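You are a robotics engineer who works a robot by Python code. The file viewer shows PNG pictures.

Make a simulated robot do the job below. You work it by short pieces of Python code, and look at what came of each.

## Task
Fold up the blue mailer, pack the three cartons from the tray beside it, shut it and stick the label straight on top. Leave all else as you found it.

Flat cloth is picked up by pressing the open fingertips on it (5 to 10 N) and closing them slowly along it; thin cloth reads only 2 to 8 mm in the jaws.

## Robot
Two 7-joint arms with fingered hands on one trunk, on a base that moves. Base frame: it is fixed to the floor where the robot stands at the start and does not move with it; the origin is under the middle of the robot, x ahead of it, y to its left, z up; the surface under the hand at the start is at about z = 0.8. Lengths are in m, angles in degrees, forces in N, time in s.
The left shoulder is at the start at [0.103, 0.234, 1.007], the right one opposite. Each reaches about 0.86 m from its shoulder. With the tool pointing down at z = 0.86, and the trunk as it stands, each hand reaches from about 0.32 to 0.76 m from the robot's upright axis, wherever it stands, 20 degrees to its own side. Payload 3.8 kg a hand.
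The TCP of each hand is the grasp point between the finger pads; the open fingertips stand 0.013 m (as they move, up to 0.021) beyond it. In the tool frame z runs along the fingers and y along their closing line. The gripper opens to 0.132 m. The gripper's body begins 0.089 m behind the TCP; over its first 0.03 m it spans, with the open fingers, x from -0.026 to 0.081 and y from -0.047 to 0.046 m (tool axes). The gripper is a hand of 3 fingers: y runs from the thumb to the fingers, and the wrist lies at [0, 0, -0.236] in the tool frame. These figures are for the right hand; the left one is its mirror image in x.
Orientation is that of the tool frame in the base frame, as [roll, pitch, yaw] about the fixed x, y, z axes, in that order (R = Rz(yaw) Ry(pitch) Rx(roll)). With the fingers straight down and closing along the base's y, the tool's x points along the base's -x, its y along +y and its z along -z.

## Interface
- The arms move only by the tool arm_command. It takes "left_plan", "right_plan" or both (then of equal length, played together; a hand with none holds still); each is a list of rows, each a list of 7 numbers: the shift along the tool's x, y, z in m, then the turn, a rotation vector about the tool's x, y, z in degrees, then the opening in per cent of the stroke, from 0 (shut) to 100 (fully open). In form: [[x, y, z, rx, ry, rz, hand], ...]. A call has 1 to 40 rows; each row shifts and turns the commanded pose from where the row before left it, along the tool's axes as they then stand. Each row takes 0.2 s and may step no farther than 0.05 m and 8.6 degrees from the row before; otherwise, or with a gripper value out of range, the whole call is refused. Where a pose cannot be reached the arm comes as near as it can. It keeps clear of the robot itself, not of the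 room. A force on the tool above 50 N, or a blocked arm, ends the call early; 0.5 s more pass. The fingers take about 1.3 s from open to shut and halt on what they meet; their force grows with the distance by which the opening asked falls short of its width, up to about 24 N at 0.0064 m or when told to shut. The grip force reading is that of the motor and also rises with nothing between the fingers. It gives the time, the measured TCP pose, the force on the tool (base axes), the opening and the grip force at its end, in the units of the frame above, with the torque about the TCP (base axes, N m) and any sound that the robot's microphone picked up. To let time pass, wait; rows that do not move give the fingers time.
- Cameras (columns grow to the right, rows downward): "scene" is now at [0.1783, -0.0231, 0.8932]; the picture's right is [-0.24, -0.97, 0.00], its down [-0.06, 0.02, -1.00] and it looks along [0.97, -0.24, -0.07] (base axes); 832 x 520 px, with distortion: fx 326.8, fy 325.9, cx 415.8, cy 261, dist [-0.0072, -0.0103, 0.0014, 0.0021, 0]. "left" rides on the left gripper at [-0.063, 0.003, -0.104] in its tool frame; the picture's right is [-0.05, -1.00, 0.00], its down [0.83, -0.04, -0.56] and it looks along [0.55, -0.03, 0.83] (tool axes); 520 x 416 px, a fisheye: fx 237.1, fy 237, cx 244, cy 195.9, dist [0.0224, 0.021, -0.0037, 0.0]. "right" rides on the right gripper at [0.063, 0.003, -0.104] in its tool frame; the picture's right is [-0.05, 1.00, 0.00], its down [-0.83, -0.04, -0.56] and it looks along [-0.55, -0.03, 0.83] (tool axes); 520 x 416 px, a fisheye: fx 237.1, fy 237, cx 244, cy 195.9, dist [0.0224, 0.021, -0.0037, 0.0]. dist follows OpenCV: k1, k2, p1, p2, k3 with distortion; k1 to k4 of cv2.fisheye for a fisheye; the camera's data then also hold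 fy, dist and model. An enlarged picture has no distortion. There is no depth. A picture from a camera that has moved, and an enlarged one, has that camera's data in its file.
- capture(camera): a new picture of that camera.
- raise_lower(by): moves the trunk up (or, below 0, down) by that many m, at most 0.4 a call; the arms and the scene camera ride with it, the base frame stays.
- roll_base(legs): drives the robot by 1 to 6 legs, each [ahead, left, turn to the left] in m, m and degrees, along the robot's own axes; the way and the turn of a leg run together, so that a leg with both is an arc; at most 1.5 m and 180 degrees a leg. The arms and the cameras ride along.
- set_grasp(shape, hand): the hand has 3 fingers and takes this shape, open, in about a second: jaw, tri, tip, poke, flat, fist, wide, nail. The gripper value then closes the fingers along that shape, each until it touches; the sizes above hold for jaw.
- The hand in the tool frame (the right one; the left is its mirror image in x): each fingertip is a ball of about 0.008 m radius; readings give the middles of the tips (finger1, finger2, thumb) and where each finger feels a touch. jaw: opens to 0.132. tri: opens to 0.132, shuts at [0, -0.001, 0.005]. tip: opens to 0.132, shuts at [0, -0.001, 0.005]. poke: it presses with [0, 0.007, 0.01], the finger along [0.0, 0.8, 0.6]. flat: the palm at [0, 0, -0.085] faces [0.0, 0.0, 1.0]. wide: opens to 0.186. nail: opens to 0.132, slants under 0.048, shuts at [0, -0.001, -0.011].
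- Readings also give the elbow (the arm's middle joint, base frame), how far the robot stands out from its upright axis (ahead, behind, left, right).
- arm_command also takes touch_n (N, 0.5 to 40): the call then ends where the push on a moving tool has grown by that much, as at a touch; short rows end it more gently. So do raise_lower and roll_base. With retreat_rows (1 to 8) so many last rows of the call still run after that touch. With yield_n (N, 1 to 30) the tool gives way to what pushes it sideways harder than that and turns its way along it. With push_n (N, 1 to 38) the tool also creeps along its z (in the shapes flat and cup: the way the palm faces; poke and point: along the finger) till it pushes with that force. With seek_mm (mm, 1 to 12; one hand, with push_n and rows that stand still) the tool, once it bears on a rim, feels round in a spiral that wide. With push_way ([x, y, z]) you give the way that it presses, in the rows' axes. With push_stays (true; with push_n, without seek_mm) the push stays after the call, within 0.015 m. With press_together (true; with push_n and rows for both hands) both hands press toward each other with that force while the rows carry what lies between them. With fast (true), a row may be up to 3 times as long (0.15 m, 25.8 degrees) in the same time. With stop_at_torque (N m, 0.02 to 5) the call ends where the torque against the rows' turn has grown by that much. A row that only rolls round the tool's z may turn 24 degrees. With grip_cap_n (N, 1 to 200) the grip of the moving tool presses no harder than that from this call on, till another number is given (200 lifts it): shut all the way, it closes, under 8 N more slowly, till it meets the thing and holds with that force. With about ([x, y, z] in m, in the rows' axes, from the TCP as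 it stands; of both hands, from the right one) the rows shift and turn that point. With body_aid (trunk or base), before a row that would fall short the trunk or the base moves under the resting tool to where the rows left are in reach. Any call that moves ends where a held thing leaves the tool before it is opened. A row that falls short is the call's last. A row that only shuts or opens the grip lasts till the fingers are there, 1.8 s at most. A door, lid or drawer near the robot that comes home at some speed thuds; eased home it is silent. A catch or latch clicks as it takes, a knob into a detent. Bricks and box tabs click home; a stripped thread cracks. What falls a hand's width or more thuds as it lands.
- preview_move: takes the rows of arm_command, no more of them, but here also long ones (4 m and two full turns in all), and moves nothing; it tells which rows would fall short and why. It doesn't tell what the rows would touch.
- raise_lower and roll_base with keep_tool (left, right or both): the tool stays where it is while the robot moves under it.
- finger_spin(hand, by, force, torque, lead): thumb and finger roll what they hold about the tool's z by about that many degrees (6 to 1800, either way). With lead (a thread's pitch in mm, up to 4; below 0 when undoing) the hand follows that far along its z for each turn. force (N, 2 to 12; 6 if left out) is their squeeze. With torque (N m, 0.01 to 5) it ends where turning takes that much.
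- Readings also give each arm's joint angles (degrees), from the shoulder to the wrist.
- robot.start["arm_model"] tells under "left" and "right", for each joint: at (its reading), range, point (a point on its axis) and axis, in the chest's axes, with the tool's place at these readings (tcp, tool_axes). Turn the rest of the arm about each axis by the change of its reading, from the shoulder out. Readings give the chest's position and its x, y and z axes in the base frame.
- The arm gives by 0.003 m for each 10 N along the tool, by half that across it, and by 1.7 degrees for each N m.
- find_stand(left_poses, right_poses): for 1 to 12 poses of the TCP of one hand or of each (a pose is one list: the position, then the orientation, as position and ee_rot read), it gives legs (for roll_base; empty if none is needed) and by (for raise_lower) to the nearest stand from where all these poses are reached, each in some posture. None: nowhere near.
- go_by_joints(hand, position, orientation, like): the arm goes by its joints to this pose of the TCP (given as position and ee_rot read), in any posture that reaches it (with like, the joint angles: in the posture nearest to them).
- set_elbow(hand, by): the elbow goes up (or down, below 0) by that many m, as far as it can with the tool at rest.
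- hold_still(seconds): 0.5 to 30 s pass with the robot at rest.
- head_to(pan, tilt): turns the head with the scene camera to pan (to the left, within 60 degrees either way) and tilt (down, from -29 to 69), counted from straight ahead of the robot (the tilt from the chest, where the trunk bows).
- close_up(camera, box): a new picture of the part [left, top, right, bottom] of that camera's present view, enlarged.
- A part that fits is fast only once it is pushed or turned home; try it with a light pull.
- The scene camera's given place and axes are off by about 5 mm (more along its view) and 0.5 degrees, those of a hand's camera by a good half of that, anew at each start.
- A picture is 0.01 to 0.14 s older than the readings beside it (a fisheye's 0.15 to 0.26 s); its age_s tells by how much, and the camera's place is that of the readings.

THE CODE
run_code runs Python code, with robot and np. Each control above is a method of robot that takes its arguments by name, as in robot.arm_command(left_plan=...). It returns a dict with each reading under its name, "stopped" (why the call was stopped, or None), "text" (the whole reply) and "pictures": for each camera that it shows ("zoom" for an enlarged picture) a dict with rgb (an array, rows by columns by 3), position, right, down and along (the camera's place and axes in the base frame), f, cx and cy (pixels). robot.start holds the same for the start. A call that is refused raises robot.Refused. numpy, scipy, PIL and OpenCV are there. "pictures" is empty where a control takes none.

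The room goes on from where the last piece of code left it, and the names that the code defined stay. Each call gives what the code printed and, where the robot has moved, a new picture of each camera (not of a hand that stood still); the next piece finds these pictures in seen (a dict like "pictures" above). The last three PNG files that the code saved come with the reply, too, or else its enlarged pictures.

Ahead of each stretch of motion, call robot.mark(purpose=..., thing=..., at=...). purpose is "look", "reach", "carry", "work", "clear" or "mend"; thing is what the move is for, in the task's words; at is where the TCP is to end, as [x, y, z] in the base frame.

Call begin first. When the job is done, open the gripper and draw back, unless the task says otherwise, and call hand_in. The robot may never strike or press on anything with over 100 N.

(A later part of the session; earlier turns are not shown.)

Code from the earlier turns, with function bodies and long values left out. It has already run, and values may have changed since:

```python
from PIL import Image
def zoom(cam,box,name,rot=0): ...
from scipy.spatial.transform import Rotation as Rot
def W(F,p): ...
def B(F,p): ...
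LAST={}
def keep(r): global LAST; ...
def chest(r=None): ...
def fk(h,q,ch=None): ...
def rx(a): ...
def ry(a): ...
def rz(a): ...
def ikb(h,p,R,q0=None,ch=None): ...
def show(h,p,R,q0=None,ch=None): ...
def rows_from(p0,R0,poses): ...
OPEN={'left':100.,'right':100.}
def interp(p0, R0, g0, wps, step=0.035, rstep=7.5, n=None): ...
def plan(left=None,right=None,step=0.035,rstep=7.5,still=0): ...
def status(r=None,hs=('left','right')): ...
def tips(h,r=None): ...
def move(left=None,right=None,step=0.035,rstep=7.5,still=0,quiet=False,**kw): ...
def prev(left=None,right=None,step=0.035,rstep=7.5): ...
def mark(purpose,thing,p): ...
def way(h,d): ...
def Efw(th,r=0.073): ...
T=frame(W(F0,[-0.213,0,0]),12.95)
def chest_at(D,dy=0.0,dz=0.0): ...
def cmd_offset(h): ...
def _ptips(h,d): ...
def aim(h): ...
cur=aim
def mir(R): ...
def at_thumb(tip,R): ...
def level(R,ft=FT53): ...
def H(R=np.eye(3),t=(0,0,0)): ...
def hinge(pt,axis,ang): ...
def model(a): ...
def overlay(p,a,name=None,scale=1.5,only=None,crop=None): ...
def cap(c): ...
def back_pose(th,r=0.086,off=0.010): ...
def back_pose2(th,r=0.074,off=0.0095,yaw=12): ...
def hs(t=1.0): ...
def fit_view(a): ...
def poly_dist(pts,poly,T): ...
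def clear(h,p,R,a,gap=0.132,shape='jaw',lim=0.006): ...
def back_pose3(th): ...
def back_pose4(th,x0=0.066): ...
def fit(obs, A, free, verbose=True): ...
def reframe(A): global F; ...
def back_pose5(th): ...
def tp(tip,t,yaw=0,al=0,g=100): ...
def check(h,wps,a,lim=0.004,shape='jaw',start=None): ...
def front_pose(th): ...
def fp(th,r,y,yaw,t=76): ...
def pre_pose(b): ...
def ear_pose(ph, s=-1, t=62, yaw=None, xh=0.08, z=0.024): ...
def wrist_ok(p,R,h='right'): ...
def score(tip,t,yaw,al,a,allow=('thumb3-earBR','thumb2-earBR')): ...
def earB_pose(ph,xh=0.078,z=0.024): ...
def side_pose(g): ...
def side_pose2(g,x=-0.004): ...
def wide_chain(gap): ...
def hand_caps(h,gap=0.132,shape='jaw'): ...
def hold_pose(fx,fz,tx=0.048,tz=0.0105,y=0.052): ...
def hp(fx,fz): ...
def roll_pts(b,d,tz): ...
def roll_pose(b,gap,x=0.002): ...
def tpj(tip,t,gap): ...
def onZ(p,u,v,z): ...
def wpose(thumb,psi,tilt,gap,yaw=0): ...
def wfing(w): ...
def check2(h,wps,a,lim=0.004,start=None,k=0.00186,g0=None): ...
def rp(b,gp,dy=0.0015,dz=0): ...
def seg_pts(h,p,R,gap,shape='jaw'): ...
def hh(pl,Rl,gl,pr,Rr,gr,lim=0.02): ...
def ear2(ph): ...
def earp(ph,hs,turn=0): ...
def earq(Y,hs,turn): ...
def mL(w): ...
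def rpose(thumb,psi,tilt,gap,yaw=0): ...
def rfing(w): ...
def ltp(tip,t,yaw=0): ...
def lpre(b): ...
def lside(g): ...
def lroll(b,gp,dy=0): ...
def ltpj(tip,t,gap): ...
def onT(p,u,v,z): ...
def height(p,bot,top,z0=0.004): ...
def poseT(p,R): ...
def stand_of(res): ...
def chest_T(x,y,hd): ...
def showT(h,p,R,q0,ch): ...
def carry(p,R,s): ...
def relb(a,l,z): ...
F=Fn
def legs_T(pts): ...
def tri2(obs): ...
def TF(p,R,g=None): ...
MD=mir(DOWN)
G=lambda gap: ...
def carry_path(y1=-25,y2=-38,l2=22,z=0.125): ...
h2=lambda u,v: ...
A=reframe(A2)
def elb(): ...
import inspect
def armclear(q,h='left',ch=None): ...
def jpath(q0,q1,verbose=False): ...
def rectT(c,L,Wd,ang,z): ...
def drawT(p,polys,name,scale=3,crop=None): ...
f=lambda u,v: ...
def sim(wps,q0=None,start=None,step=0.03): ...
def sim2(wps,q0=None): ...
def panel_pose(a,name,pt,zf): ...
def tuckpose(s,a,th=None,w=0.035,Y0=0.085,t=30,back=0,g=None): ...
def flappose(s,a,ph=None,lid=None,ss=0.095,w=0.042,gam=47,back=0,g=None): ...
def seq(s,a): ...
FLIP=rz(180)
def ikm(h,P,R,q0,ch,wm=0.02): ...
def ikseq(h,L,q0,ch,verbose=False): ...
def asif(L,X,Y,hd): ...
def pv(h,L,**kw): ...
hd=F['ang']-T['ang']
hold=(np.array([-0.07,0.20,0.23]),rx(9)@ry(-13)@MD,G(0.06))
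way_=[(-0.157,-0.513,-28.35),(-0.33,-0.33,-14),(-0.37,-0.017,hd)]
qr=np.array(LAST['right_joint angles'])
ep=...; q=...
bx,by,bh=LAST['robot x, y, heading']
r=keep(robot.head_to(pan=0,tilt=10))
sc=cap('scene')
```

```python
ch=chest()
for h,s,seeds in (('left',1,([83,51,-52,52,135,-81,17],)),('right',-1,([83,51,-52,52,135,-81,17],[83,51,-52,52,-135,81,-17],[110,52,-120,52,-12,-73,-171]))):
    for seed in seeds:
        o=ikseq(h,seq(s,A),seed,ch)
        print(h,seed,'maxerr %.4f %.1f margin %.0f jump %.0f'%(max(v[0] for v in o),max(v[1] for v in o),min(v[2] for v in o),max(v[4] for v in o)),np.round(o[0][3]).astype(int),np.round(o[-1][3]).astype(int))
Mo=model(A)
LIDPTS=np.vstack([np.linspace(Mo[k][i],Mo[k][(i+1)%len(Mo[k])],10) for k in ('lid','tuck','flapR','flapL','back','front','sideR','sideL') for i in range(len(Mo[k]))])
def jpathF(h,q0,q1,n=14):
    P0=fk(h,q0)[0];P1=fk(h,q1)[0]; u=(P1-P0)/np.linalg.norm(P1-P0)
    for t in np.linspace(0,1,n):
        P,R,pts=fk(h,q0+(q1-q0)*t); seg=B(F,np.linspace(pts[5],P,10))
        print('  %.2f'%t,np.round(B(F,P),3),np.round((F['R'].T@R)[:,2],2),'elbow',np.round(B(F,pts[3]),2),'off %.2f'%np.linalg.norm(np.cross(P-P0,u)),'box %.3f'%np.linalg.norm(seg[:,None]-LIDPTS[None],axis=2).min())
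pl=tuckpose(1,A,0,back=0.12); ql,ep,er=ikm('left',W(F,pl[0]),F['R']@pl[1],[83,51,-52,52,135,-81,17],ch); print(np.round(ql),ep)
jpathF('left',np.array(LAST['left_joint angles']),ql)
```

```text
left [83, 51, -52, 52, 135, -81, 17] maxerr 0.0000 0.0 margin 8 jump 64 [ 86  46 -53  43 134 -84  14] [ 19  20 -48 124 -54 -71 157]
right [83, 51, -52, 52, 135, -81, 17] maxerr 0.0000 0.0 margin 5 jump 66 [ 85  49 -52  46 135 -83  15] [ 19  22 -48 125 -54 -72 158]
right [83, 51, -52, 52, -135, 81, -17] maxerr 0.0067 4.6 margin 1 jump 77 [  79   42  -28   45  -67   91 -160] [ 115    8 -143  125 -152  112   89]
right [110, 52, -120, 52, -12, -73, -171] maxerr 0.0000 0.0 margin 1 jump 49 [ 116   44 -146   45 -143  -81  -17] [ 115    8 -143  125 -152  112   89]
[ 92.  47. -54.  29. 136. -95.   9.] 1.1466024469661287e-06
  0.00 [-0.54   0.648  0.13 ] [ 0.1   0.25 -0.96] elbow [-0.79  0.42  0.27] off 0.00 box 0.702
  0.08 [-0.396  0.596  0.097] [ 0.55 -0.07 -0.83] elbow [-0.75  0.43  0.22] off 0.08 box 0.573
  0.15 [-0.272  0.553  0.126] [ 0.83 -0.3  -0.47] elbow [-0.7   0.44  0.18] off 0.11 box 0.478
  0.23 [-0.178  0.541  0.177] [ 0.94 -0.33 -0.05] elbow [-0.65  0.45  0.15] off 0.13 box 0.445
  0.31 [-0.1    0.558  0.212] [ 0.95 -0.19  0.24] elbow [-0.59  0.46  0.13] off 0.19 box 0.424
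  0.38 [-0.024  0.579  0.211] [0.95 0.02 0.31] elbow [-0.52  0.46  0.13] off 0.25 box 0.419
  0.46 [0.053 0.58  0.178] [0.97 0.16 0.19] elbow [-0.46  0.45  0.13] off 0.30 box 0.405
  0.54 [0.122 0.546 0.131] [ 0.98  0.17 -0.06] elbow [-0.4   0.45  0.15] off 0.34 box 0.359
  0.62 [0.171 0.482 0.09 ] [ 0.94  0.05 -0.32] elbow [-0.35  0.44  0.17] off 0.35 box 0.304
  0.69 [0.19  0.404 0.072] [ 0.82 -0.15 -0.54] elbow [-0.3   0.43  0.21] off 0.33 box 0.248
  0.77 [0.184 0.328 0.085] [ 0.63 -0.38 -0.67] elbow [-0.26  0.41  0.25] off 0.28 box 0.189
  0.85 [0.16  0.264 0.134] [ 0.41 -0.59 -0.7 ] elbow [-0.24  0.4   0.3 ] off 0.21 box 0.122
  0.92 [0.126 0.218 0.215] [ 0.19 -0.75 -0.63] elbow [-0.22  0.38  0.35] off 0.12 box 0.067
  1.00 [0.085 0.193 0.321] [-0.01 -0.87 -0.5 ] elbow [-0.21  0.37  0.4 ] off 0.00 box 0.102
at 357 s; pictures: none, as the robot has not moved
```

```python
q0=np.array(LAST['left_joint angles']); res=[]
for P in ([-0.30,0.45,0.25],[-0.22,0.40,0.28],[-0.15,0.35,0.30],[-0.10,0.30,0.32],[-0.30,0.55,0.25],[-0.2,0.5,0.3]):
    for yaw in (0,25,50):
        R=rz(yaw)@pl[1]
        for seed in ([10,50,10,110,135,-60,10],[40,60,-20,100,130,-50,10]):
            q1,ep,er=ikm('left',W(F,P),F['R']@R,seed,ch)
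            P0=fk('left',q0)[0];P1=fk('left',q1)[0]; u=(P1-P0)/np.linalg.norm(P1-P0)
            Ps=np.array([fk('left',q0+(q1-q0)*t)[0] for t in np.linspace(0,1,15)])
            off=np.linalg.norm(np.cross(Ps-P0,u),axis=1).max(); Pb=B(F,Ps)
            res.append((round(off,3),P,yaw,np.round(q1).astype(int),round(ep,4),round(Pb[:,2].min(),3),round(Pb[:,0].max(),2)))
for r_ in sorted(res,key=lambda r:r[0])[:14]: print(r_)
```

```text
(np.float64(0.221), [-0.1, 0.3, 0.32], 50, array([  5,  80,  26, 125, 101, -53,  84]), np.float64(0.0), np.float64(0.13), np.float64(-0.05))
(np.float64(0.229), [-0.1, 0.3, 0.32], 50, array([  8,  76,  26, 126,  99, -57,  85]), np.float64(0.0), np.float64(0.13), np.float64(-0.05))
(np.float64(0.239), [-0.1, 0.3, 0.32], 25, array([ 19,  87,   7, 106, 134, -63,  42]), np.float64(0.0), np.float64(0.13), np.float64(0.0))
(np.float64(0.243), [-0.1, 0.3, 0.32], 25, array([ 19,  85,   8, 106, 133, -64,  43]), np.float64(0.0), np.float64(0.13), np.float64(0.0))
(np.float64(0.25), [-0.15, 0.35, 0.3], 50, array([-10,  70,  43, 126, 106, -61,  72]), np.float64(0.0), np.float64(0.13), np.float64(-0.1))
(np.float64(0.259), [-0.15, 0.35, 0.3], 50, array([ -5,  66,  42, 127, 103, -67,  74]), np.float64(0.0), np.float64(0.13), np.float64(-0.1))
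(np.float64(0.266), [-0.2, 0.5, 0.3], 50, array([-21,  67,  57, 103, 122, -77,  45]), np.float64(0.0), np.float64(0.13), np.float64(-0.17))
(np.float64(0.272), [-0.22, 0.4, 0.28], 50, array([-25,  59,  57, 126, 115, -68,  58]), np.float64(0.0), np.float64(0.13), np.float64(-0.17))
(np.float64(0.274), [-0.15, 0.35, 0.3], 25, array([  0,  79,  29, 107, 132, -73,  38]), np.float64(0.0), np.float64(0.13), np.float64(-0.06))
(np.float64(0.275), [-0.2, 0.5, 0.3], 50, array([-15,  64,  57, 103, 118, -82,  48]), np.float64(0.0), np.float64(0.13), np.float64(-0.17))
(np.float64(0.278), [-0.15, 0.35, 0.3], 25, array([  2,  77,  29, 107, 130, -75,  40]), np.float64(0.0), np.float64(0.13), np.float64(-0.06))
(np.float64(0.282), [-0.22, 0.4, 0.28], 50, array([-19,  56,  57, 127, 112, -74,  61]), np.float64(0.0), np.float64(0.13), np.float64(-0.17))
(np.float64(0.282), [-0.1, 0.3, 0.32], 0, array([ 48,  80, -17,  86, 141, -89,  22]), np.float64(0.0), np.float64(0.123), np.float64(0.06))
(np.float64(0.288), [-0.15, 0.35, 0.3], 0, array([ 28,  85,  -4,  88, 145, -92,  15]), np.float64(0.0), np.float64(0.129), np.float64(0.01))
at 357 s; pictures: none, as the robot has not moved
```

```python
def gbj(h,p,R,like):
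    r=keep(robot.go_by_joints(hand=h,position=[float(v) for v in W(F,p)],orientation=[float(v) for v in Rot.from_matrix(F['R']@R).as_euler('xyz',degrees=True)],like=[float(v) for v in like])); status(r,[h]); return r
P=np.array([-0.09,0.28,0.33]); R=rz(45)@pl[1]
q1,ep,er=ikm('left',W(F,P),F['R']@R,[10,80,20,122,105,-53,75],ch); print(np.round(q1))
mark('reach','blue mailer (tuck flap)',tuckpose(1,A,0)[0])
try:
    gbj('left',P,R,q1)
    r=keep(robot.set_grasp(shape='jaw',hand='left')); OPEN['left']=100
    print(pv('left',seq(1,A))); print(pv('right',[(np.array([-0.09,-0.28,0.33]),mir(R),None)]+seq(-1,A)))
except robot.Refused as e: print('refused',e)
```

```text
[ 13.  83.  18. 122. 106. -52.  79.]
t 362.4 stopped: None
  left p [-90.  280.3 330.7] z [ 0.6  -0.62 -0.5 ] y [ 0.71  0.71 -0.03] F [ 0.3  0.5 -0.9] T [-0.01 -0.01 -0.02] gap 0.0587 grip 0.1 q [ 13  82  19 122 106 -53  79]
every row is in reach
every row is in reach
at 363 s; pictures: scene, left
```

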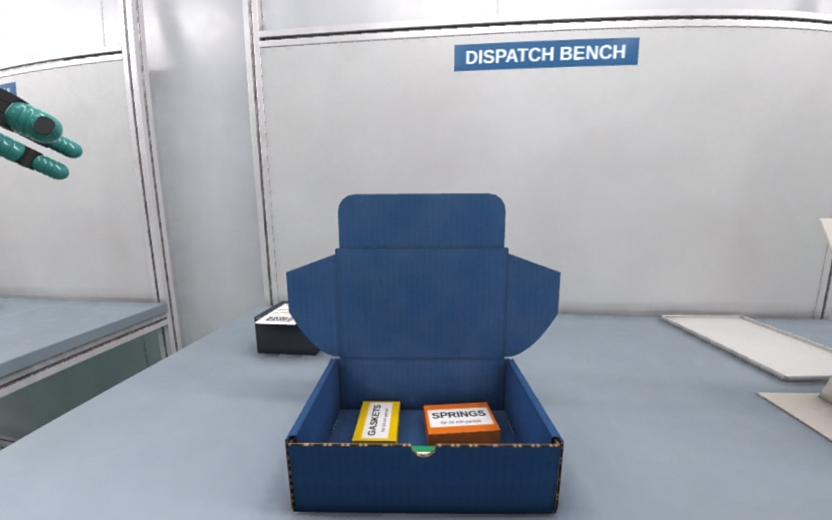

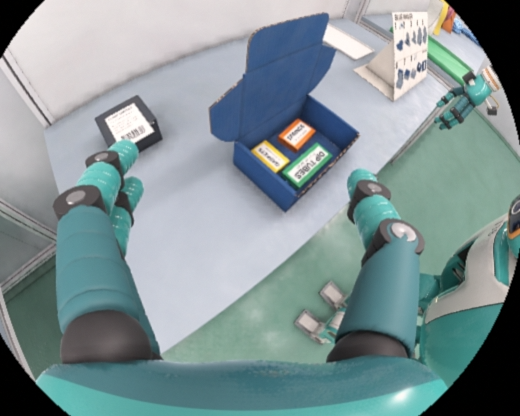

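```python
zlabL=zoom('left',[85,85,175,160],'z1.png')
zboxL=zoom('left',[195,0,375,215],'z2.png'); overlay(zboxL,A,'z2.png',2)
zboxS=zoom('scene',[240,170,620,520],'z3.png'); overlay(zboxS,A,'z3.png',1.5)
print(zboxL['rgb'].shape,zboxS['rgb'].shape,zlabL['rgb'].shape)
```

```text
(520, 520, 3) (518, 832, 3) (520, 520, 3)
at 363 s; pictures: z1.png, z2.png, z3.png
```

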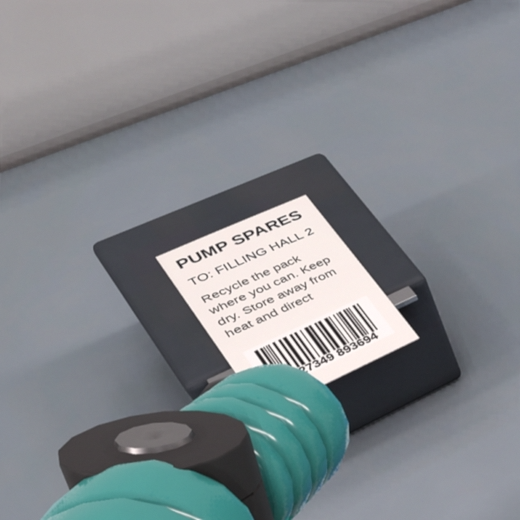

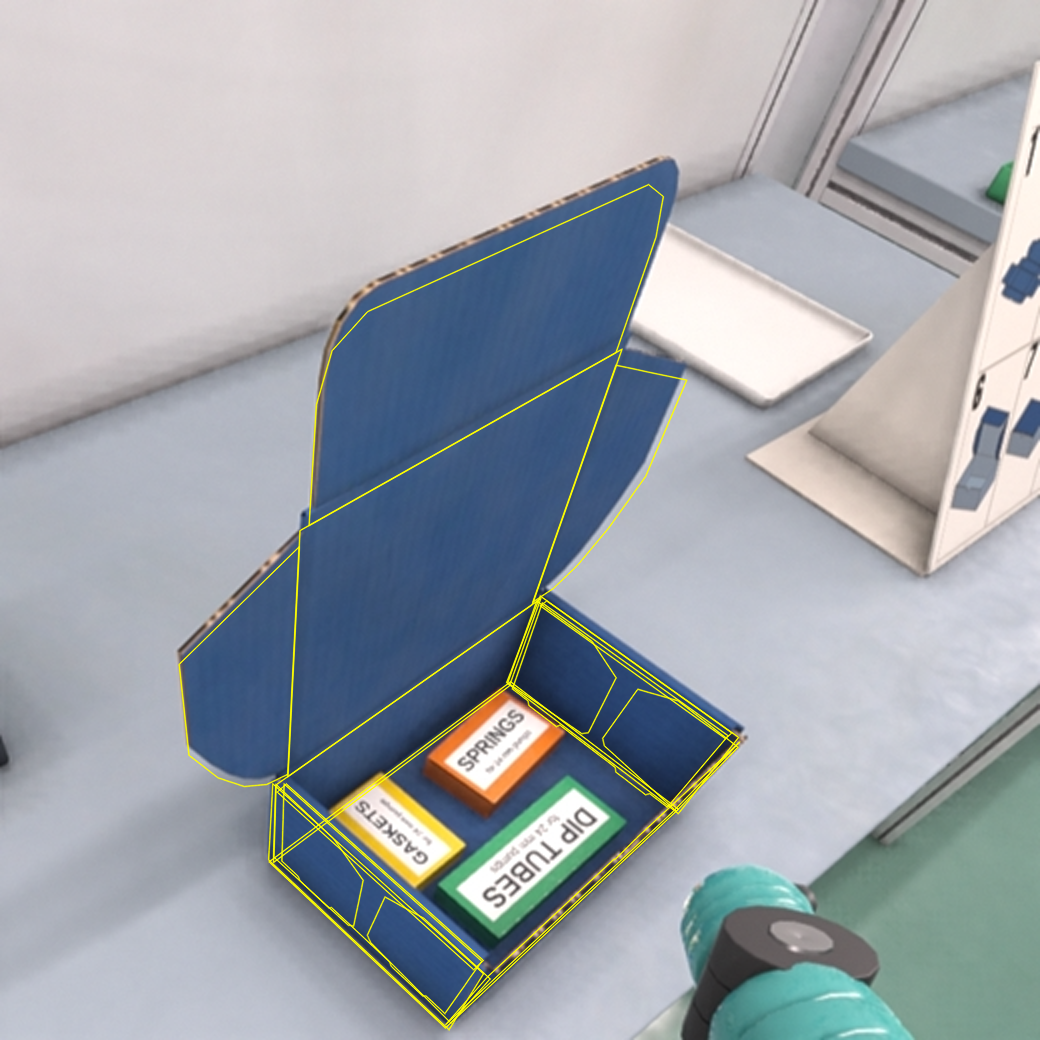

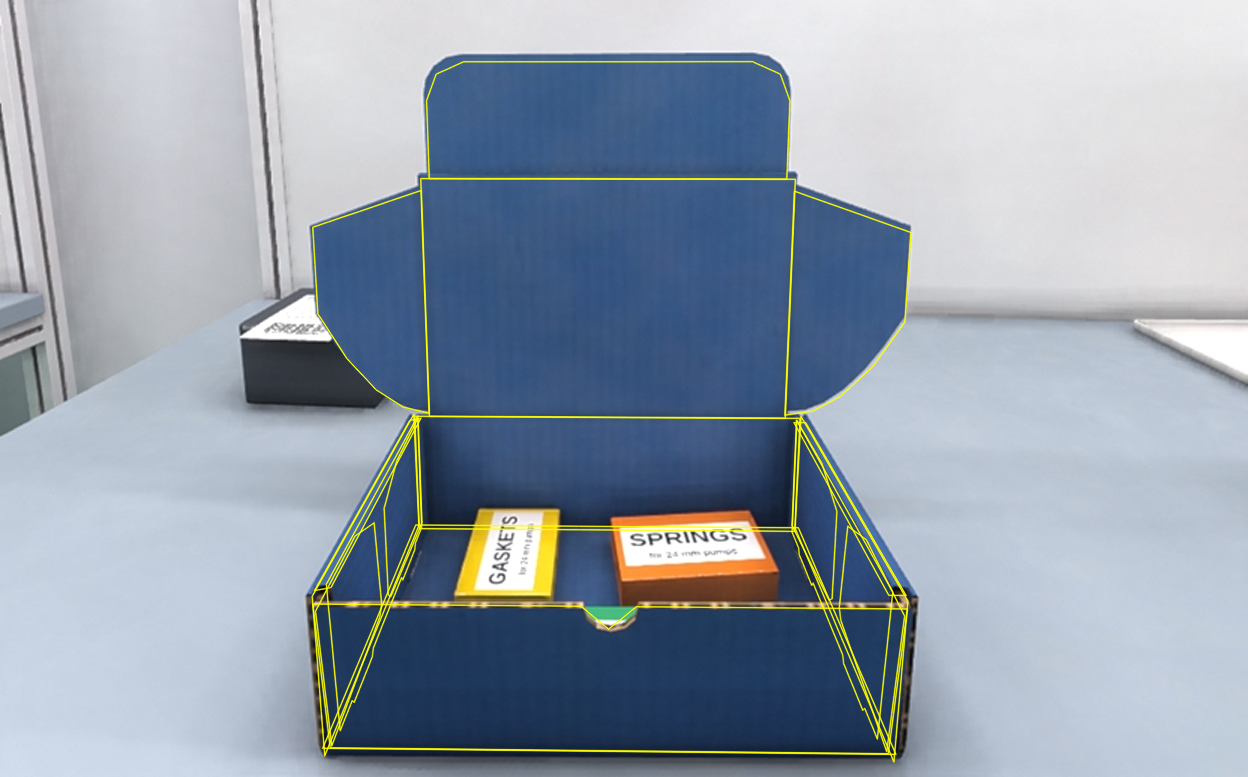

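```python
def tF(obs):
    X,e=tri2(obs); return np.round(B(F,W(T,X)),4),e
sL=lambda u,v:(zboxL,(u+0.5)/2-0.5,(v+0.5)/2-0.5); sS=lambda u,v:(zboxS,(u+0.5)/1.5-0.5,(v+0.5)/1.5-0.5)
Mo=model(A)
for n,a_,b_,m in (('lid TL',(304,514),(418,173),Mo['lid'][2]),('lid TR',(622,343),(797,172),Mo['lid'][1]),('flapL top',(180,657),(311,225),Mo['flapL'][5]),('flapL low',(189,752),(314,313),Mo['flapL'][4]),('flapR top',(686,367),(912,227),Mo['flapR'][5]),('tuck L',(372,288),(465,54),Mo['tuck'][4]),('tuck R',(660,161),(752,53),Mo['tuck'][3]),('front TR',(748,738),(917,601),Mo['front'][1]),('front BL',(449,1030),(319,752),Mo['front'][6]),('hinge L',(287,775),(428,414),Mo['lid'][3]),('hinge R',(536,597),(787,414),Mo['lid'][0])):
    print(n,*tF([sL(*a_),sS(*b_)]),np.round(m,4))
```

```text
lid TL [0.0794 0.1087 0.2283] 0.002 [0.0803 0.109  0.2235]
lid TR [ 0.0814 -0.1098  0.2263] 0.001 [ 0.0803 -0.109   0.2235]
flapL top [0.0792 0.1737 0.1965] 0.0011 [0.0796 0.174  0.1945]
flapL low [0.0772 0.1747 0.143 ] 0.0012 [0.0782 0.174  0.1415]
flapR top [ 0.0722 -0.1756  0.1974] 0.0008 [ 0.0678 -0.1726  0.1948]
tuck L [0.0828 0.0805 0.2954] 0.001 [0.0821 0.082  0.2904]
tuck R [ 0.081  -0.0822  0.2964] 0.0015 [ 0.0821 -0.082   0.2904]
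front TR [-0.0827 -0.1203  0.0799] 0.0007 [-0.0803 -0.118   0.0754]
front BL [-0.0789  0.1206  0.0042] 0.0001 [-0.0745  0.118   0.0016]
hinge L [0.0764 0.1094 0.0778] 0.0 [0.0765 0.109  0.0765]
hinge R [ 0.0762 -0.1107  0.08  ] 0.001 [ 0.0765 -0.109   0.0765]
at 363 s; pictures: none, as the robot has not moved
```

```python
src=inspect.getsource(model)
for a_,b_ in (('.298','.300'),('.343','.347'),('.358','.362'),('.365','.369'),('.269','.270'),('.291','.293'),('.216','.217')): src=src.replace(a_,b_)
exec(src)
def tuckpose(s,a,th=None,w=0.036,Y0=0.084,t=30,back=0,g=None):
    a=dict(a)
    if th is not None: a['tuck']=th
    tt=np.radians(t); p,R=panel_pose(a,'tuck',[0.300+w,s*Y0,0.0015],[-np.sin(tt),-s*np.cos(tt),0]); return (p-back*R[:,2],R,g)
A['flapR']=6.5; A['flapL']=0.5; A['lid']=0.; A['tuck']=0.
def clear2(h,p,R,a,gap,lim=0.012,skip=()):
    Mo=model(a); out={}
    for n,pts,rad in seg_pts(h,p,R,gap):
        for k in Mo:
            if k[0]=='T' or k[:3]=='ear' or (k in skip and n[-1] in '23' and n[:3] in('thu','fin')): continue
            d=poly_dist(pts,Mo[k],Mo['T'+k]).min()-rad
            if d<lim: out[n+'-'+k]=min(out.get(n+'-'+k,9),d)
        if pts[:,2].min()-rad<lim: out[n+'-table']=pts[:,2].min()-rad
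    return {k:round(v*1000) for k,v in out.items()}
for th in (0,50,80,103):
    a=dict(A,tuck=th); l=tuckpose(1,a); r_=tuckpose(-1,a); print('tuck',th,clear2('left',*l[:2],a,0.003,skip=('tuck',)),hh(*l[:2],0.003,*r_[:2],0.003))
for th in (40,55):
  for ph,lid in ((0,0),(30,0),(60,0),(96,0),(96,20),(96,39)):
    a=dict(A,tuck=th,flapL=ph,flapR=ph,lid=lid); l=flappose(1,a); r_=flappose(-1,a); print('flap',th,ph,lid,clear2('left',*l[:2],a,0.003,0.02,skip=('flapL',)),hh(*l[:2],0.003,*r_[:2],0.003))
Mo=model(A); print(Mo['lid'],Mo['tuck'][3])
```

```text
tuck 0 {} {}
tuck 50 {} {}
tuck 80 {} {}
tuck 103 {} {}
flap 40 0 0 {} {}
flap 40 30 0 {} {}
flap 40 60 0 {} {}
flap 40 96 0 {'cam2-tuck': 19} {}
flap 40 96 20 {'cam2-tuck': 19} {}
flap 40 96 39 {'cam2-tuck': 19} {}
flap 55 0 0 {} {}
flap 55 30 0 {} {}
flap 55 60 0 {} {}
flap 55 96 0 {'cam2-tuck': 19} {}
flap 55 96 20 {'cam2-tuck': 19} {}
flap 55 96 39 {'cam2-tuck': 19} {}
[[ 0.07647426 -0.109       0.0765135 ]
 [ 0.08039542 -0.109       0.22546189]
 [ 0.08039542  0.109       0.22546189]
 [ 0.07647426  0.109       0.0765135 ]] [ 0.08221126 -0.082       0.294438  ]
at 363 s; pictures: none, as the robot has not moved
```

```python
gp=lambda gap: gap/0.132*100
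wl=[tuckpose(1,A,0,back=0.12,g=gp(0.05)),tuckpose(1,A,0,back=0.055,g=gp(0.045))]
wl[0]=(wl[0][0]+[-0.03,0,0],rz(8)@wl[0][1],wl[0][2])
wr=[(np.array([-0.09,-0.28,0.28]),mir(rz(45)@pl[1]),gp(0.06)),tuckpose(-1,A,0,back=0.12,g=gp(0.05)),tuckpose(-1,A,0,back=0.055,g=gp(0.045))]
wr[1]=(wr[1][0]+[-0.03,0,0],rz(-8)@wr[1][1],wr[1][2])
print(pv('left',wl+seq(1,A)[1:])); print(pv('right',wr+seq(-1,A)[1:]))
P_=plan(wl,wr); t_=robot.preview_move(**P_)['text']; print(len(P_['left_plan']),t_)
if 'every row is in reach' in t_:
    move(wl,wr,still=2)
    pL=cap('left'); pR=cap('right')
    im=np.hstack([overlay(pL,A,None,1.5,only=['lid','tuck','flapL','flapR']),overlay(pR,A,None,1.5,only=['lid','tuck','flapL','flapR'])]); Image.fromarray(im).save('o1.png')
```

```text
every row is in reach
every row is in reach
30 every row is in reach
left fingertips at the last pose, as now bent (base frame): [[0.612, 0.014, 1.096], [0.607, 0.026, 1.075], [0.469, -0.024, 1.09]]
right fingertips at the last pose, as now bent (base frame): [[0.663, -0.231, 1.098], [0.667, -0.242, 1.077], [0.575, -0.267, 1.09]]
t 370.4 stopped: None
  left p [ 81.5 136.4 291.3] z [-0.02 -0.87 -0.5 ] y [ 1.   -0.   -0.03] F [ 0.9 -0.8 -0.6] T [ 0.01 -0.01  0.01] gap 0.0451 grip 0.0 q [ 81  40 -26  42 111 -93  19]
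  right p [  82.7 -135.9  289.7] z [-0.01  0.87 -0.5 ] y [ 1.   -0.   -0.03] F [ 0.  -0.5  0.6] T [-0.    0.03  0.02] gap 0.0451 grip 0.1 q [ 85  49 -53  46 136 -83  15]
   left_mean force : [-0.19, 0.13, -0.05]
   right_mean force : [0.09, 0.1, -0.13]
   left joints allow a turn about the tool's z of : [190.0, -160.0]
   right joints allow a turn about the tool's z of : [160.0, -190.0]
at 370 s; pictures: scene, right, left, o1.png
```

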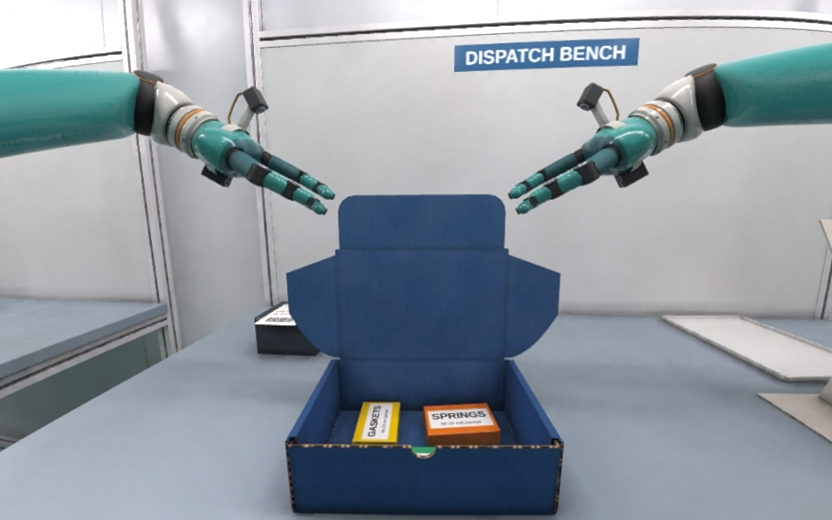

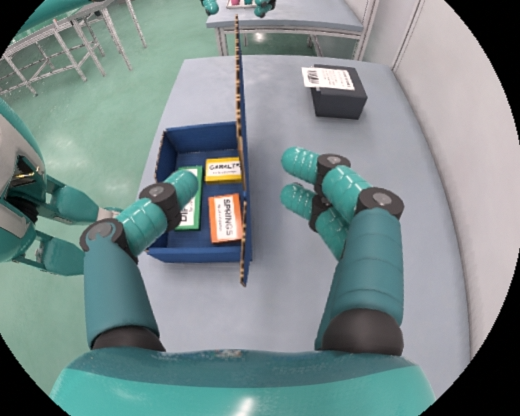

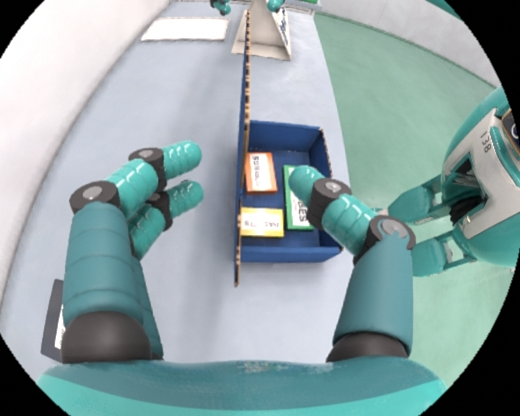

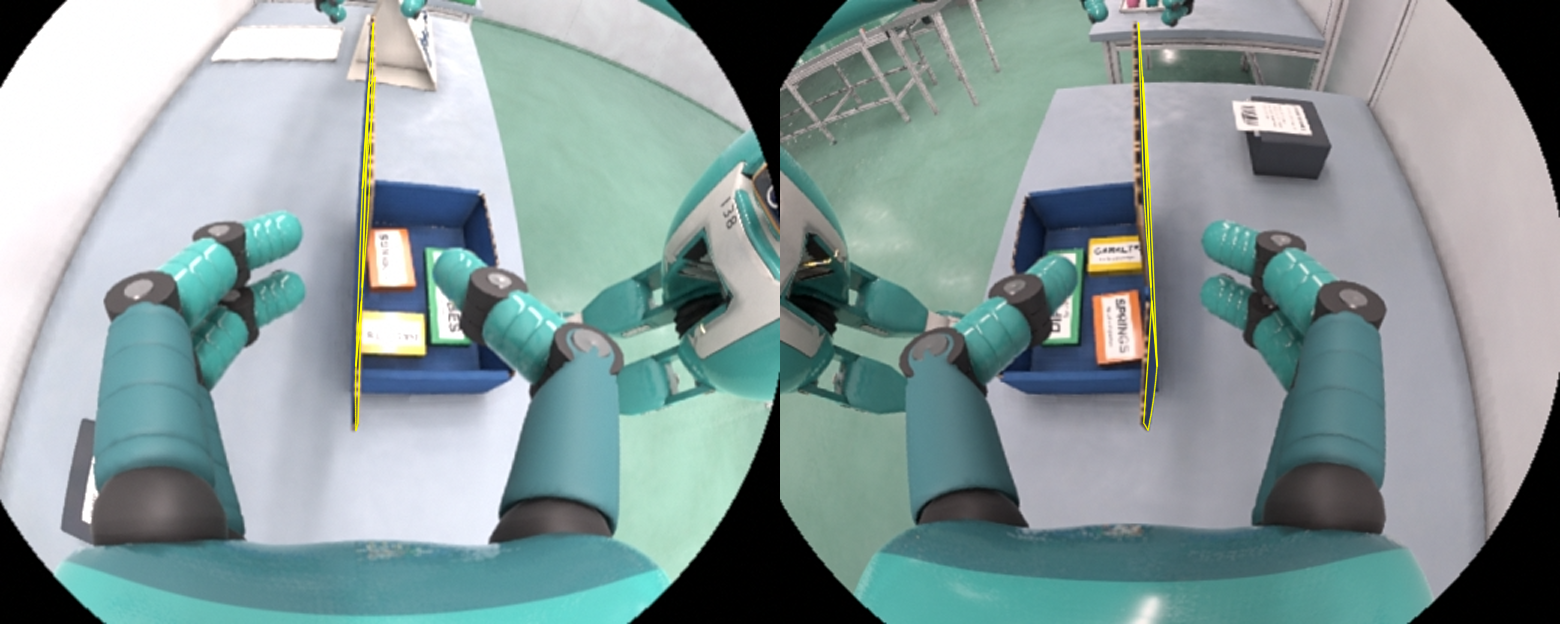

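```python
zlabR=zoom('right',[285,45,385,135],'z1.png')
def sh(w,d): return (w[0]+np.array(d,float),w[1],w[2])
D=[-0.001,0,0]
move([sh(tuckpose(1,A,0,g=gp(0.025)),D)],[sh(tuckpose(-1,A,0,g=gp(0.025)),D)],step=0.02,quiet=True)
move([(None,None,0)],[(None,None,0)],still=3,grip_cap_n=200)
```

```text
t 373.7 stopped: None
  left p [ 82.5  87.2 264. ] z [-0.02 -0.87 -0.5 ] y [ 1.   -0.   -0.03] F [-0.7 -1.7  0. ] T [ 0.01 -0.    0.06] gap 0.0 grip 24.3 q [ 78  36 -27  47 109 -88  22]
  right p [ 80.8 -88.  262.5] z [-0.01  0.87 -0.5 ] y [ 1.   -0.   -0.03] F [1.  0.9 0.1] T [ 0.04 -0.05 -0.04] gap 0.0007 grip 24.2 q [ 83  46 -53  51 134 -77  17]
   left_mean force : [0.25, -0.44, -0.15]
   left_touch : [[-0.0109, 0.0011, 0.0053], [0.0117, 0.001, 0.0055], [-0.0006, -0.0022, 0.0031]]
   right_mean force : [-0.16, 0.25, 0.12]
   right_touch : [[0.0116, 0.0018, 0.0043], [-0.0116, 0.0024, 0.0049], [-0.0001, -0.0008, 0.0032]]
   left joints allow a turn about the tool's z of : [190.0, -150.0]
   right joints allow a turn about the tool's z of : [160.0, -190.0]
at 374 s; pictures: scene, right, left, z1.png
```

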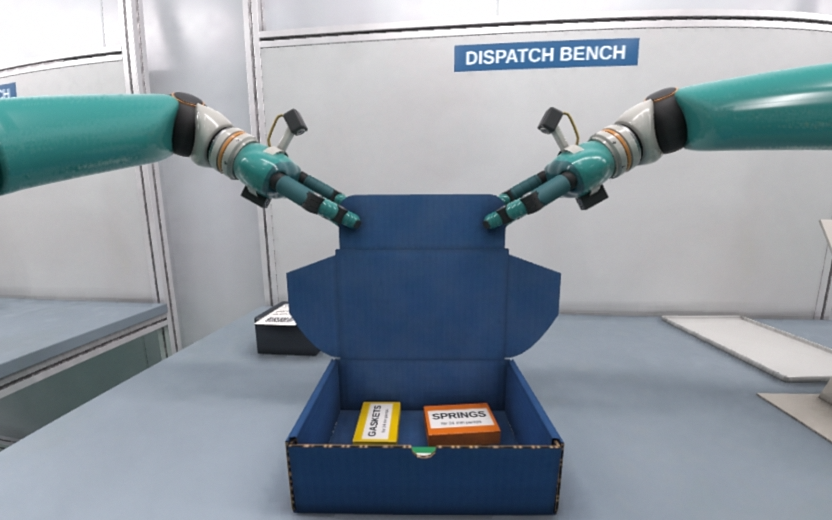

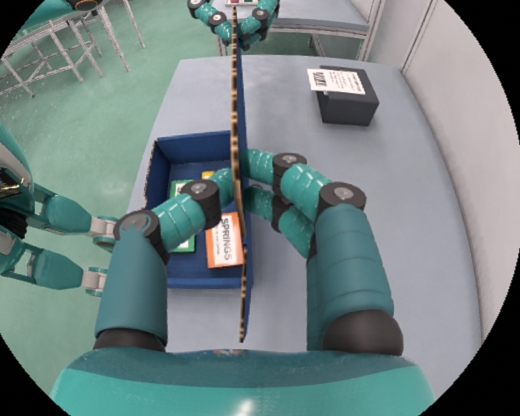

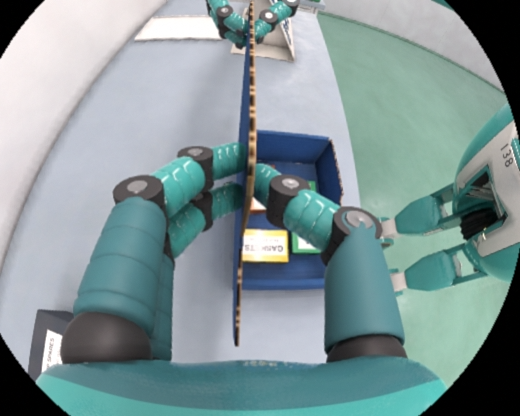

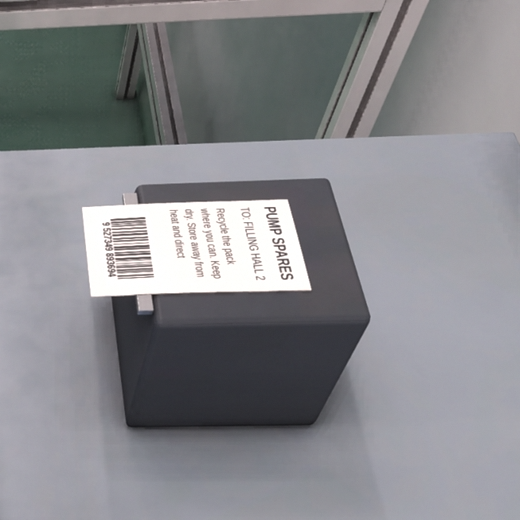

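```python
D=np.array([-0.001,0,-0.0012])
def troll(ths,D,g=0): return [[sh(tuckpose(s,A,th,g=g),D) for th in ths] for s in (1,-1)]
mark('work','blue mailer (tuck flap crease)',tuckpose(1,A,103)[0])
wl,wr=troll(np.arange(4,41,4),D)
move(wl,wr,still=2)
pL=cap('left'); pR=cap('right'); a=dict(A,tuck=40)
Image.fromarray(np.hstack([overlay(p,a,None,1.5,only=['lid','tuck','flapL','flapR','floor','stripL','stripR']) for p in (pL,pR)])).save('o1.png')
```

```text
t 376.2 stopped: None
  left p [ 54.9  88.2 258.9] z [ 0.31 -0.87 -0.38] y [0.78 0.01 0.62] F [-1.6 -2.4  6.9] T [-0.13  0.11  0.06] gap 0.0 grip 23.4 q [ 57  43 -21  86  99 -61   6]
  right p [ 55.7 -87.1 256.4] z [ 0.32  0.87 -0.39] y [ 0.78 -0.01  0.62] F [-0.6  1.9  4.7] T [ 0.08  0.06 -0.01] gap 0.0007 grip 23.9 q [ 67  60 -47  88 124 -43  -2]
   left_mean force : [-0.87, -2.68, 6.81]
   left_touch : [[-0.0119, 0.0033, 0.0047], [0.011, -0.0002, 0.0041], [0.0015, -0.0021, 0.0032]]
   right_mean force : [-0.45, 1.78, 4.37]
   right_touch : [[0.0117, 0.0043, 0.0038], [-0.0113, 0.001, 0.004], [-0.0017, -0.001, 0.0028]]
   left joints allow a turn about the tool's z of : [170.0, -170.0]
   right joints allow a turn about the tool's z of : [200.0, -170.0]
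at 376 s; pictures: scene, right, left, o1.png
```

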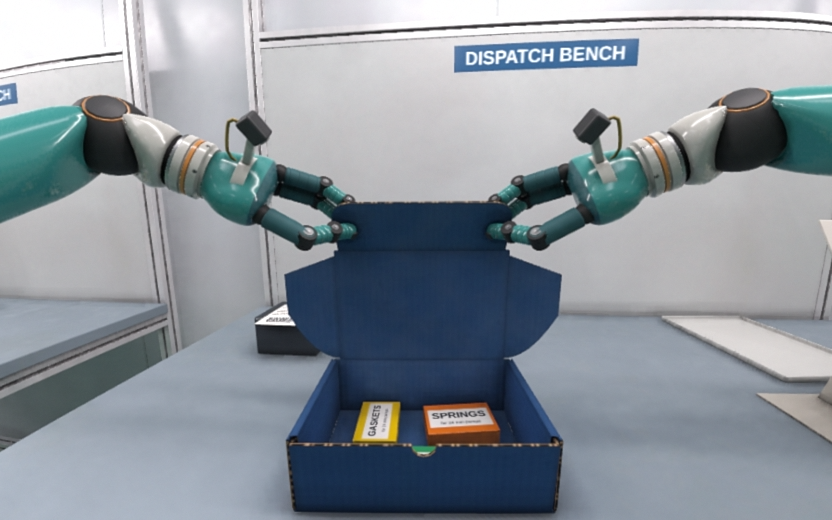

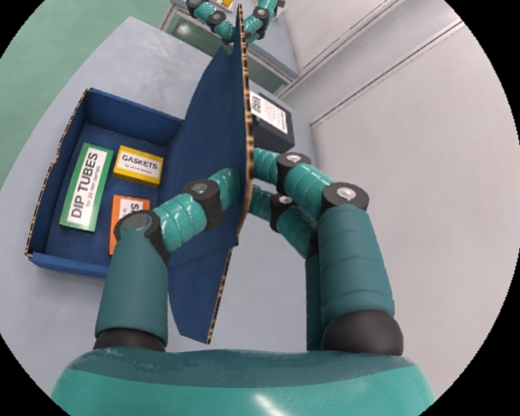

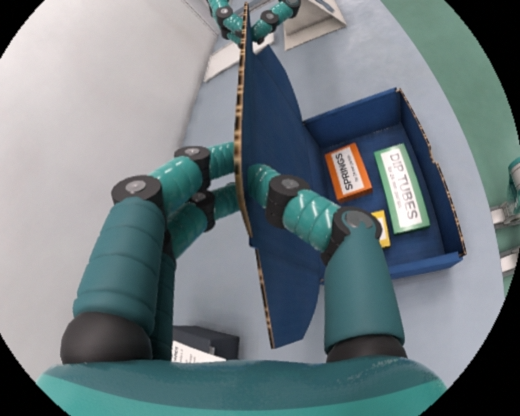

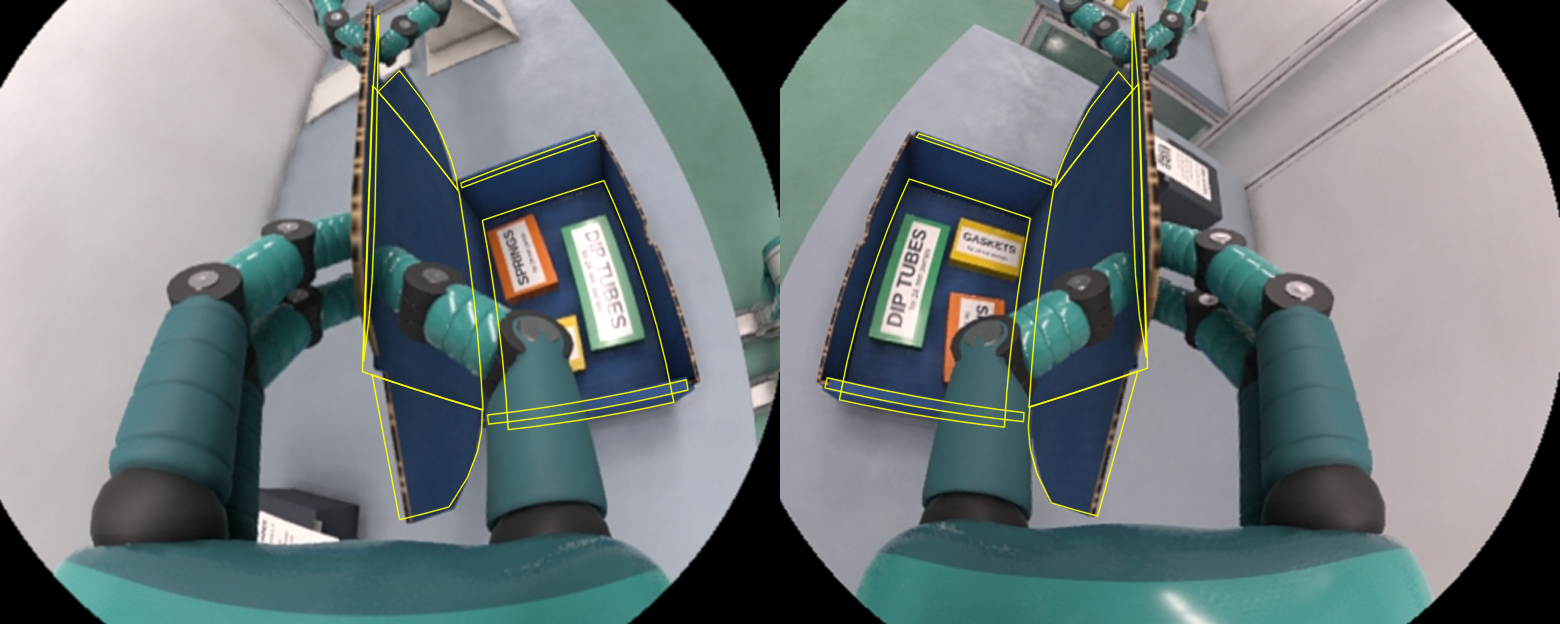

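```python
wl,wr=troll(np.arange(46,107,6),D)
P_=plan(wl,wr); t_=robot.preview_move(**P_)['text']; print(t_[:200])
if 'every row is in reach' in t_:
    move(wl,wr,still=2)
    pL=cap('left'); pR=cap('right'); a=dict(A,tuck=106)
    Image.fromarray(np.hstack([overlay(p,a,None,1.5,only=['lid','tuck','flapL','flapR','floor','stripL','stripR']) for p in (pL,pR)])).save('o1.png')
```

```text
every row is in reach
left fingertips at the last pose, as now bent (base frame): [[0.51, -0.069, 1.021], [0.525, -0.05, 1.023], [0.519, -0.057, 1.009]]
right fingertips at the last pose, as now bent 
t 378.9 stopped: None
  left p [ 42.3  87.8 217.2] z [ 0.48 -0.87  0.13] y [-0.26 -0.    0.97] F [-0.7 -0.3  3.6] T [-0.1  -0.04 -0.05] gap 0.0002 grip 24.0 q [ 34  23  -4  89 108 -48 -83]
  right p [ 42.4 -88.7 216.8] z [0.48 0.87 0.13] y [-0.26 -0.    0.97] F [-0.9  1.3  2.4] T [ 0.05 -0.04  0.05] gap 0.0002 grip 23.8 q [ 34  33 -14  90 121 -38 -88]
   left_mean force : [-0.09, -0.54, 3.42]
   left_touch : [[-0.013, 0.0014, 0.0039], [0.0111, 0.0011, 0.0042], [0.0001, -0.0008, 0.0022]]
   right_mean force : [-0.7, -0.37, 2.65]
   right_touch : [[0.0116, 0.0028, 0.0053], [-0.0118, 0.0013, 0.0055], [-0.0005, -0.001, 0.003]]
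   left joints allow a turn about the tool's z of : [90.0, -290.0]
   right joints allow a turn about the tool's z of : [290.0, -90.0]
at 379 s; pictures: scene, right, left, o1.png
```

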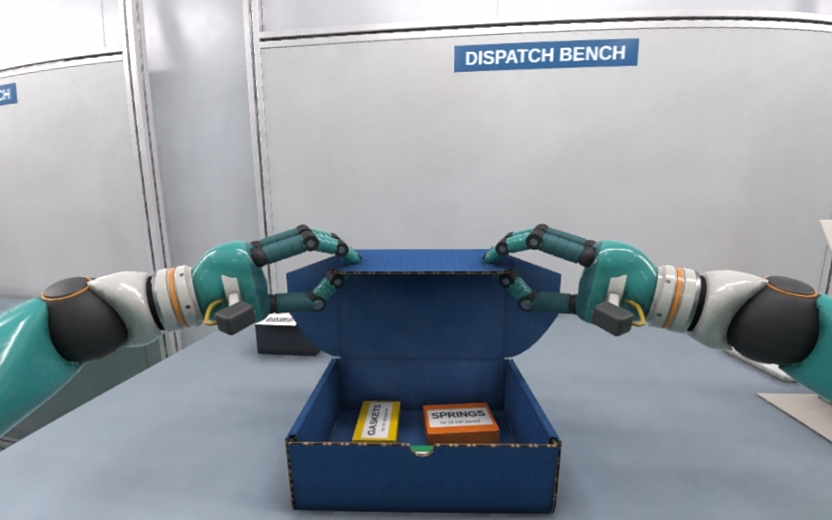

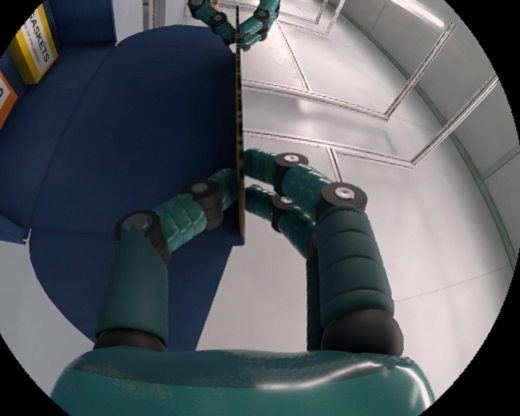

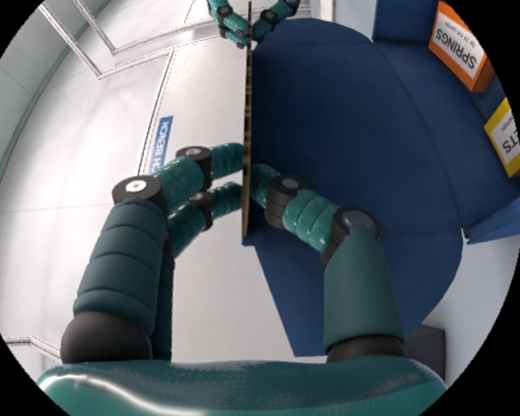

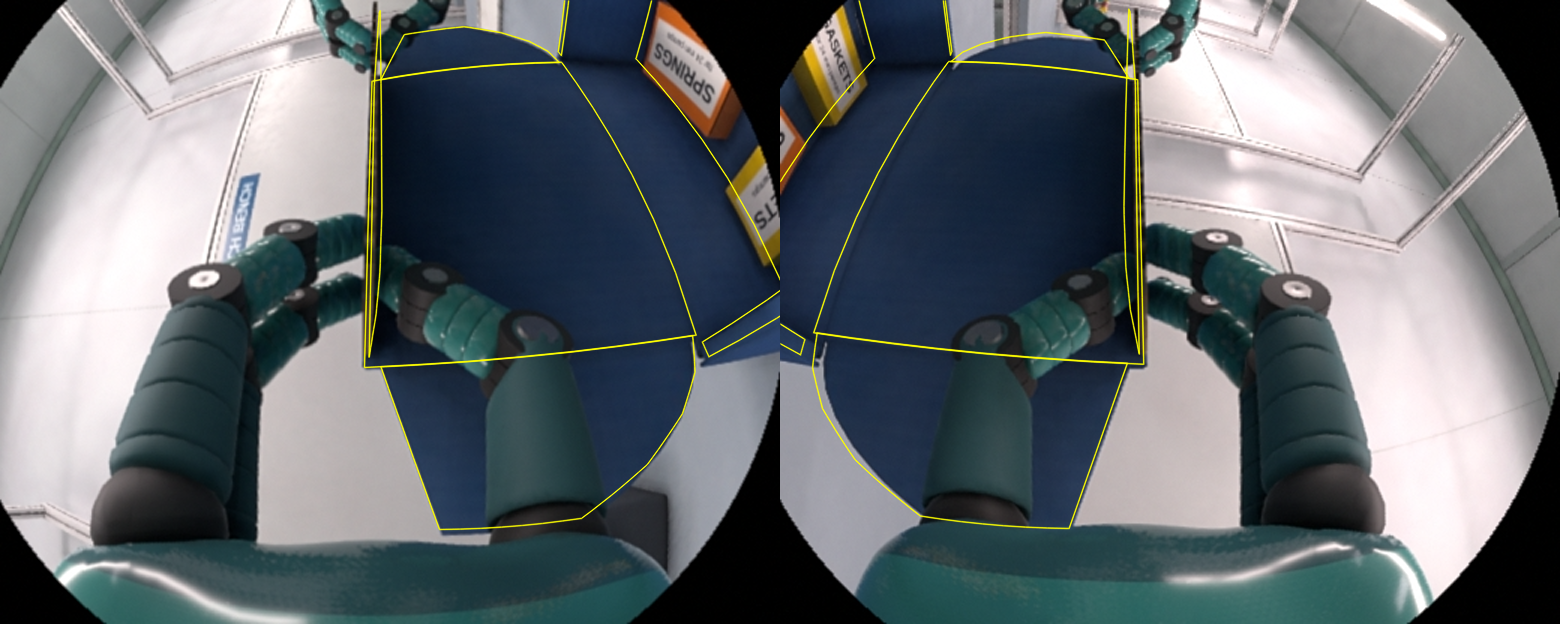

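```python
def to_flap(s):
    w=[sh(tuckpose(s,A,th,g=0),[-0.001,0,-0.0005]) for th in (95,84,73,62)]
    w+=[tuckpose(s,A,52,g=gp(0.015)),tuckpose(s,A,48,g=gp(0.035)),tuckpose(s,A,45,back=0.012,g=gp(0.045)),tuckpose(s,A,42,back=0.055,g=gp(0.045))]
    w+=[sh(flappose(s,A,back=0.085,g=gp(0.045)),[0,-s*0.015,0.012]),flappose(s,A,back=0.055,g=gp(0.045))]
    return w
wl,wr=to_flap(1),to_flap(-1)
for h,w in (('left',wl),('right',wr)):
    for th in (35,55):
        a=dict(A,tuck=th)
        for i,(p,R,g) in enumerate(interp(w[6][0],w[6][1],w[6][2],w[7:],0.012,5)):
            c=clear2(h,p,R,a,g/100*0.132,0.008)
            if c: print(h,th,i,np.round(p,3),c)
P_=plan(wl,wr,rstep=8); t_=robot.preview_move(**P_)['text']; print(len(P_['left_plan']),t_[:100])
print(pv('left',wl+seq(1,A)[10:]),pv('right',wr+seq(-1,A)[10:]))
```

```text
21 every row is in reach
left fingertips at the last pose, as now bent (base frame): [[0.528, 0.049, 1.
every row is in reach every row is in reach
at 379 s; pictures: scene
```

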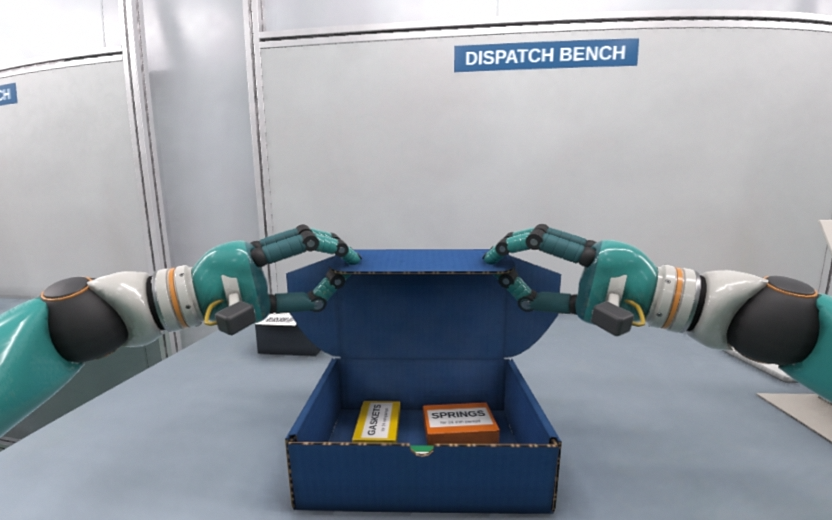

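```python
mark('clear','blue mailer (tuck flap)',wl[7][0])
move(wl[:6],wr[:6],rstep=8,still=1,quiet=True); print(LAST['left_finger_gap'],LAST['right_finger_gap'],LAST['stopped'])
if min(LAST['left_finger_gap'],LAST['right_finger_gap'])>0.025:
    mark('reach','blue mailer (dust flaps)',flappose(1,A)[0])
    move(wl[6:],wr[6:],rstep=8,still=2)
    pL=cap('left'); pR=cap('right'); sc=cap('scene'); a=dict(A,tuck=42)
    Image.fromarray(np.hstack([overlay(p,a,None,1.5,only=['lid','tuck','flapL','flapR','floor','stripL','stripR']) for p in (pL,pR)])).save('o1.png')
    overlay(sc,a,'o2.png',2.5,crop=(220,160,620,520))
```

```text
0.0363 0.0357 None
t 384.8 stopped: None
  left p [ 80.8 193.5 211.8] z [-0.01 -0.73 -0.68] y [ 1.    0.01 -0.02] F [-0.9  0.1 -0.5] T [-0.04  0.   -0.01] gap 0.044 grip 0.1 q [ 78  42 -32  41 104 -94  13]
  right p [  70.1 -192.5  211. ] z [ 0.06  0.73 -0.68] y [ 0.99 -0.12 -0.03] F [-0.2  0.4  0.3] T [ 0.01  0.02 -0.02] gap 0.0454 grip 0.0 q [ 79  58 -57  59 127 -76  20]
   left_mean force : [-0.03, 0.04, -0.05]
   right_mean force : [0.09, 0.04, -0.45]
   left joints allow a turn about the tool's z of : [180.0, -160.0]
   right joints allow a turn about the tool's z of : [160.0, -190.0]
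at 385 s; pictures: scene, right, left, o1.png, o2.png
```

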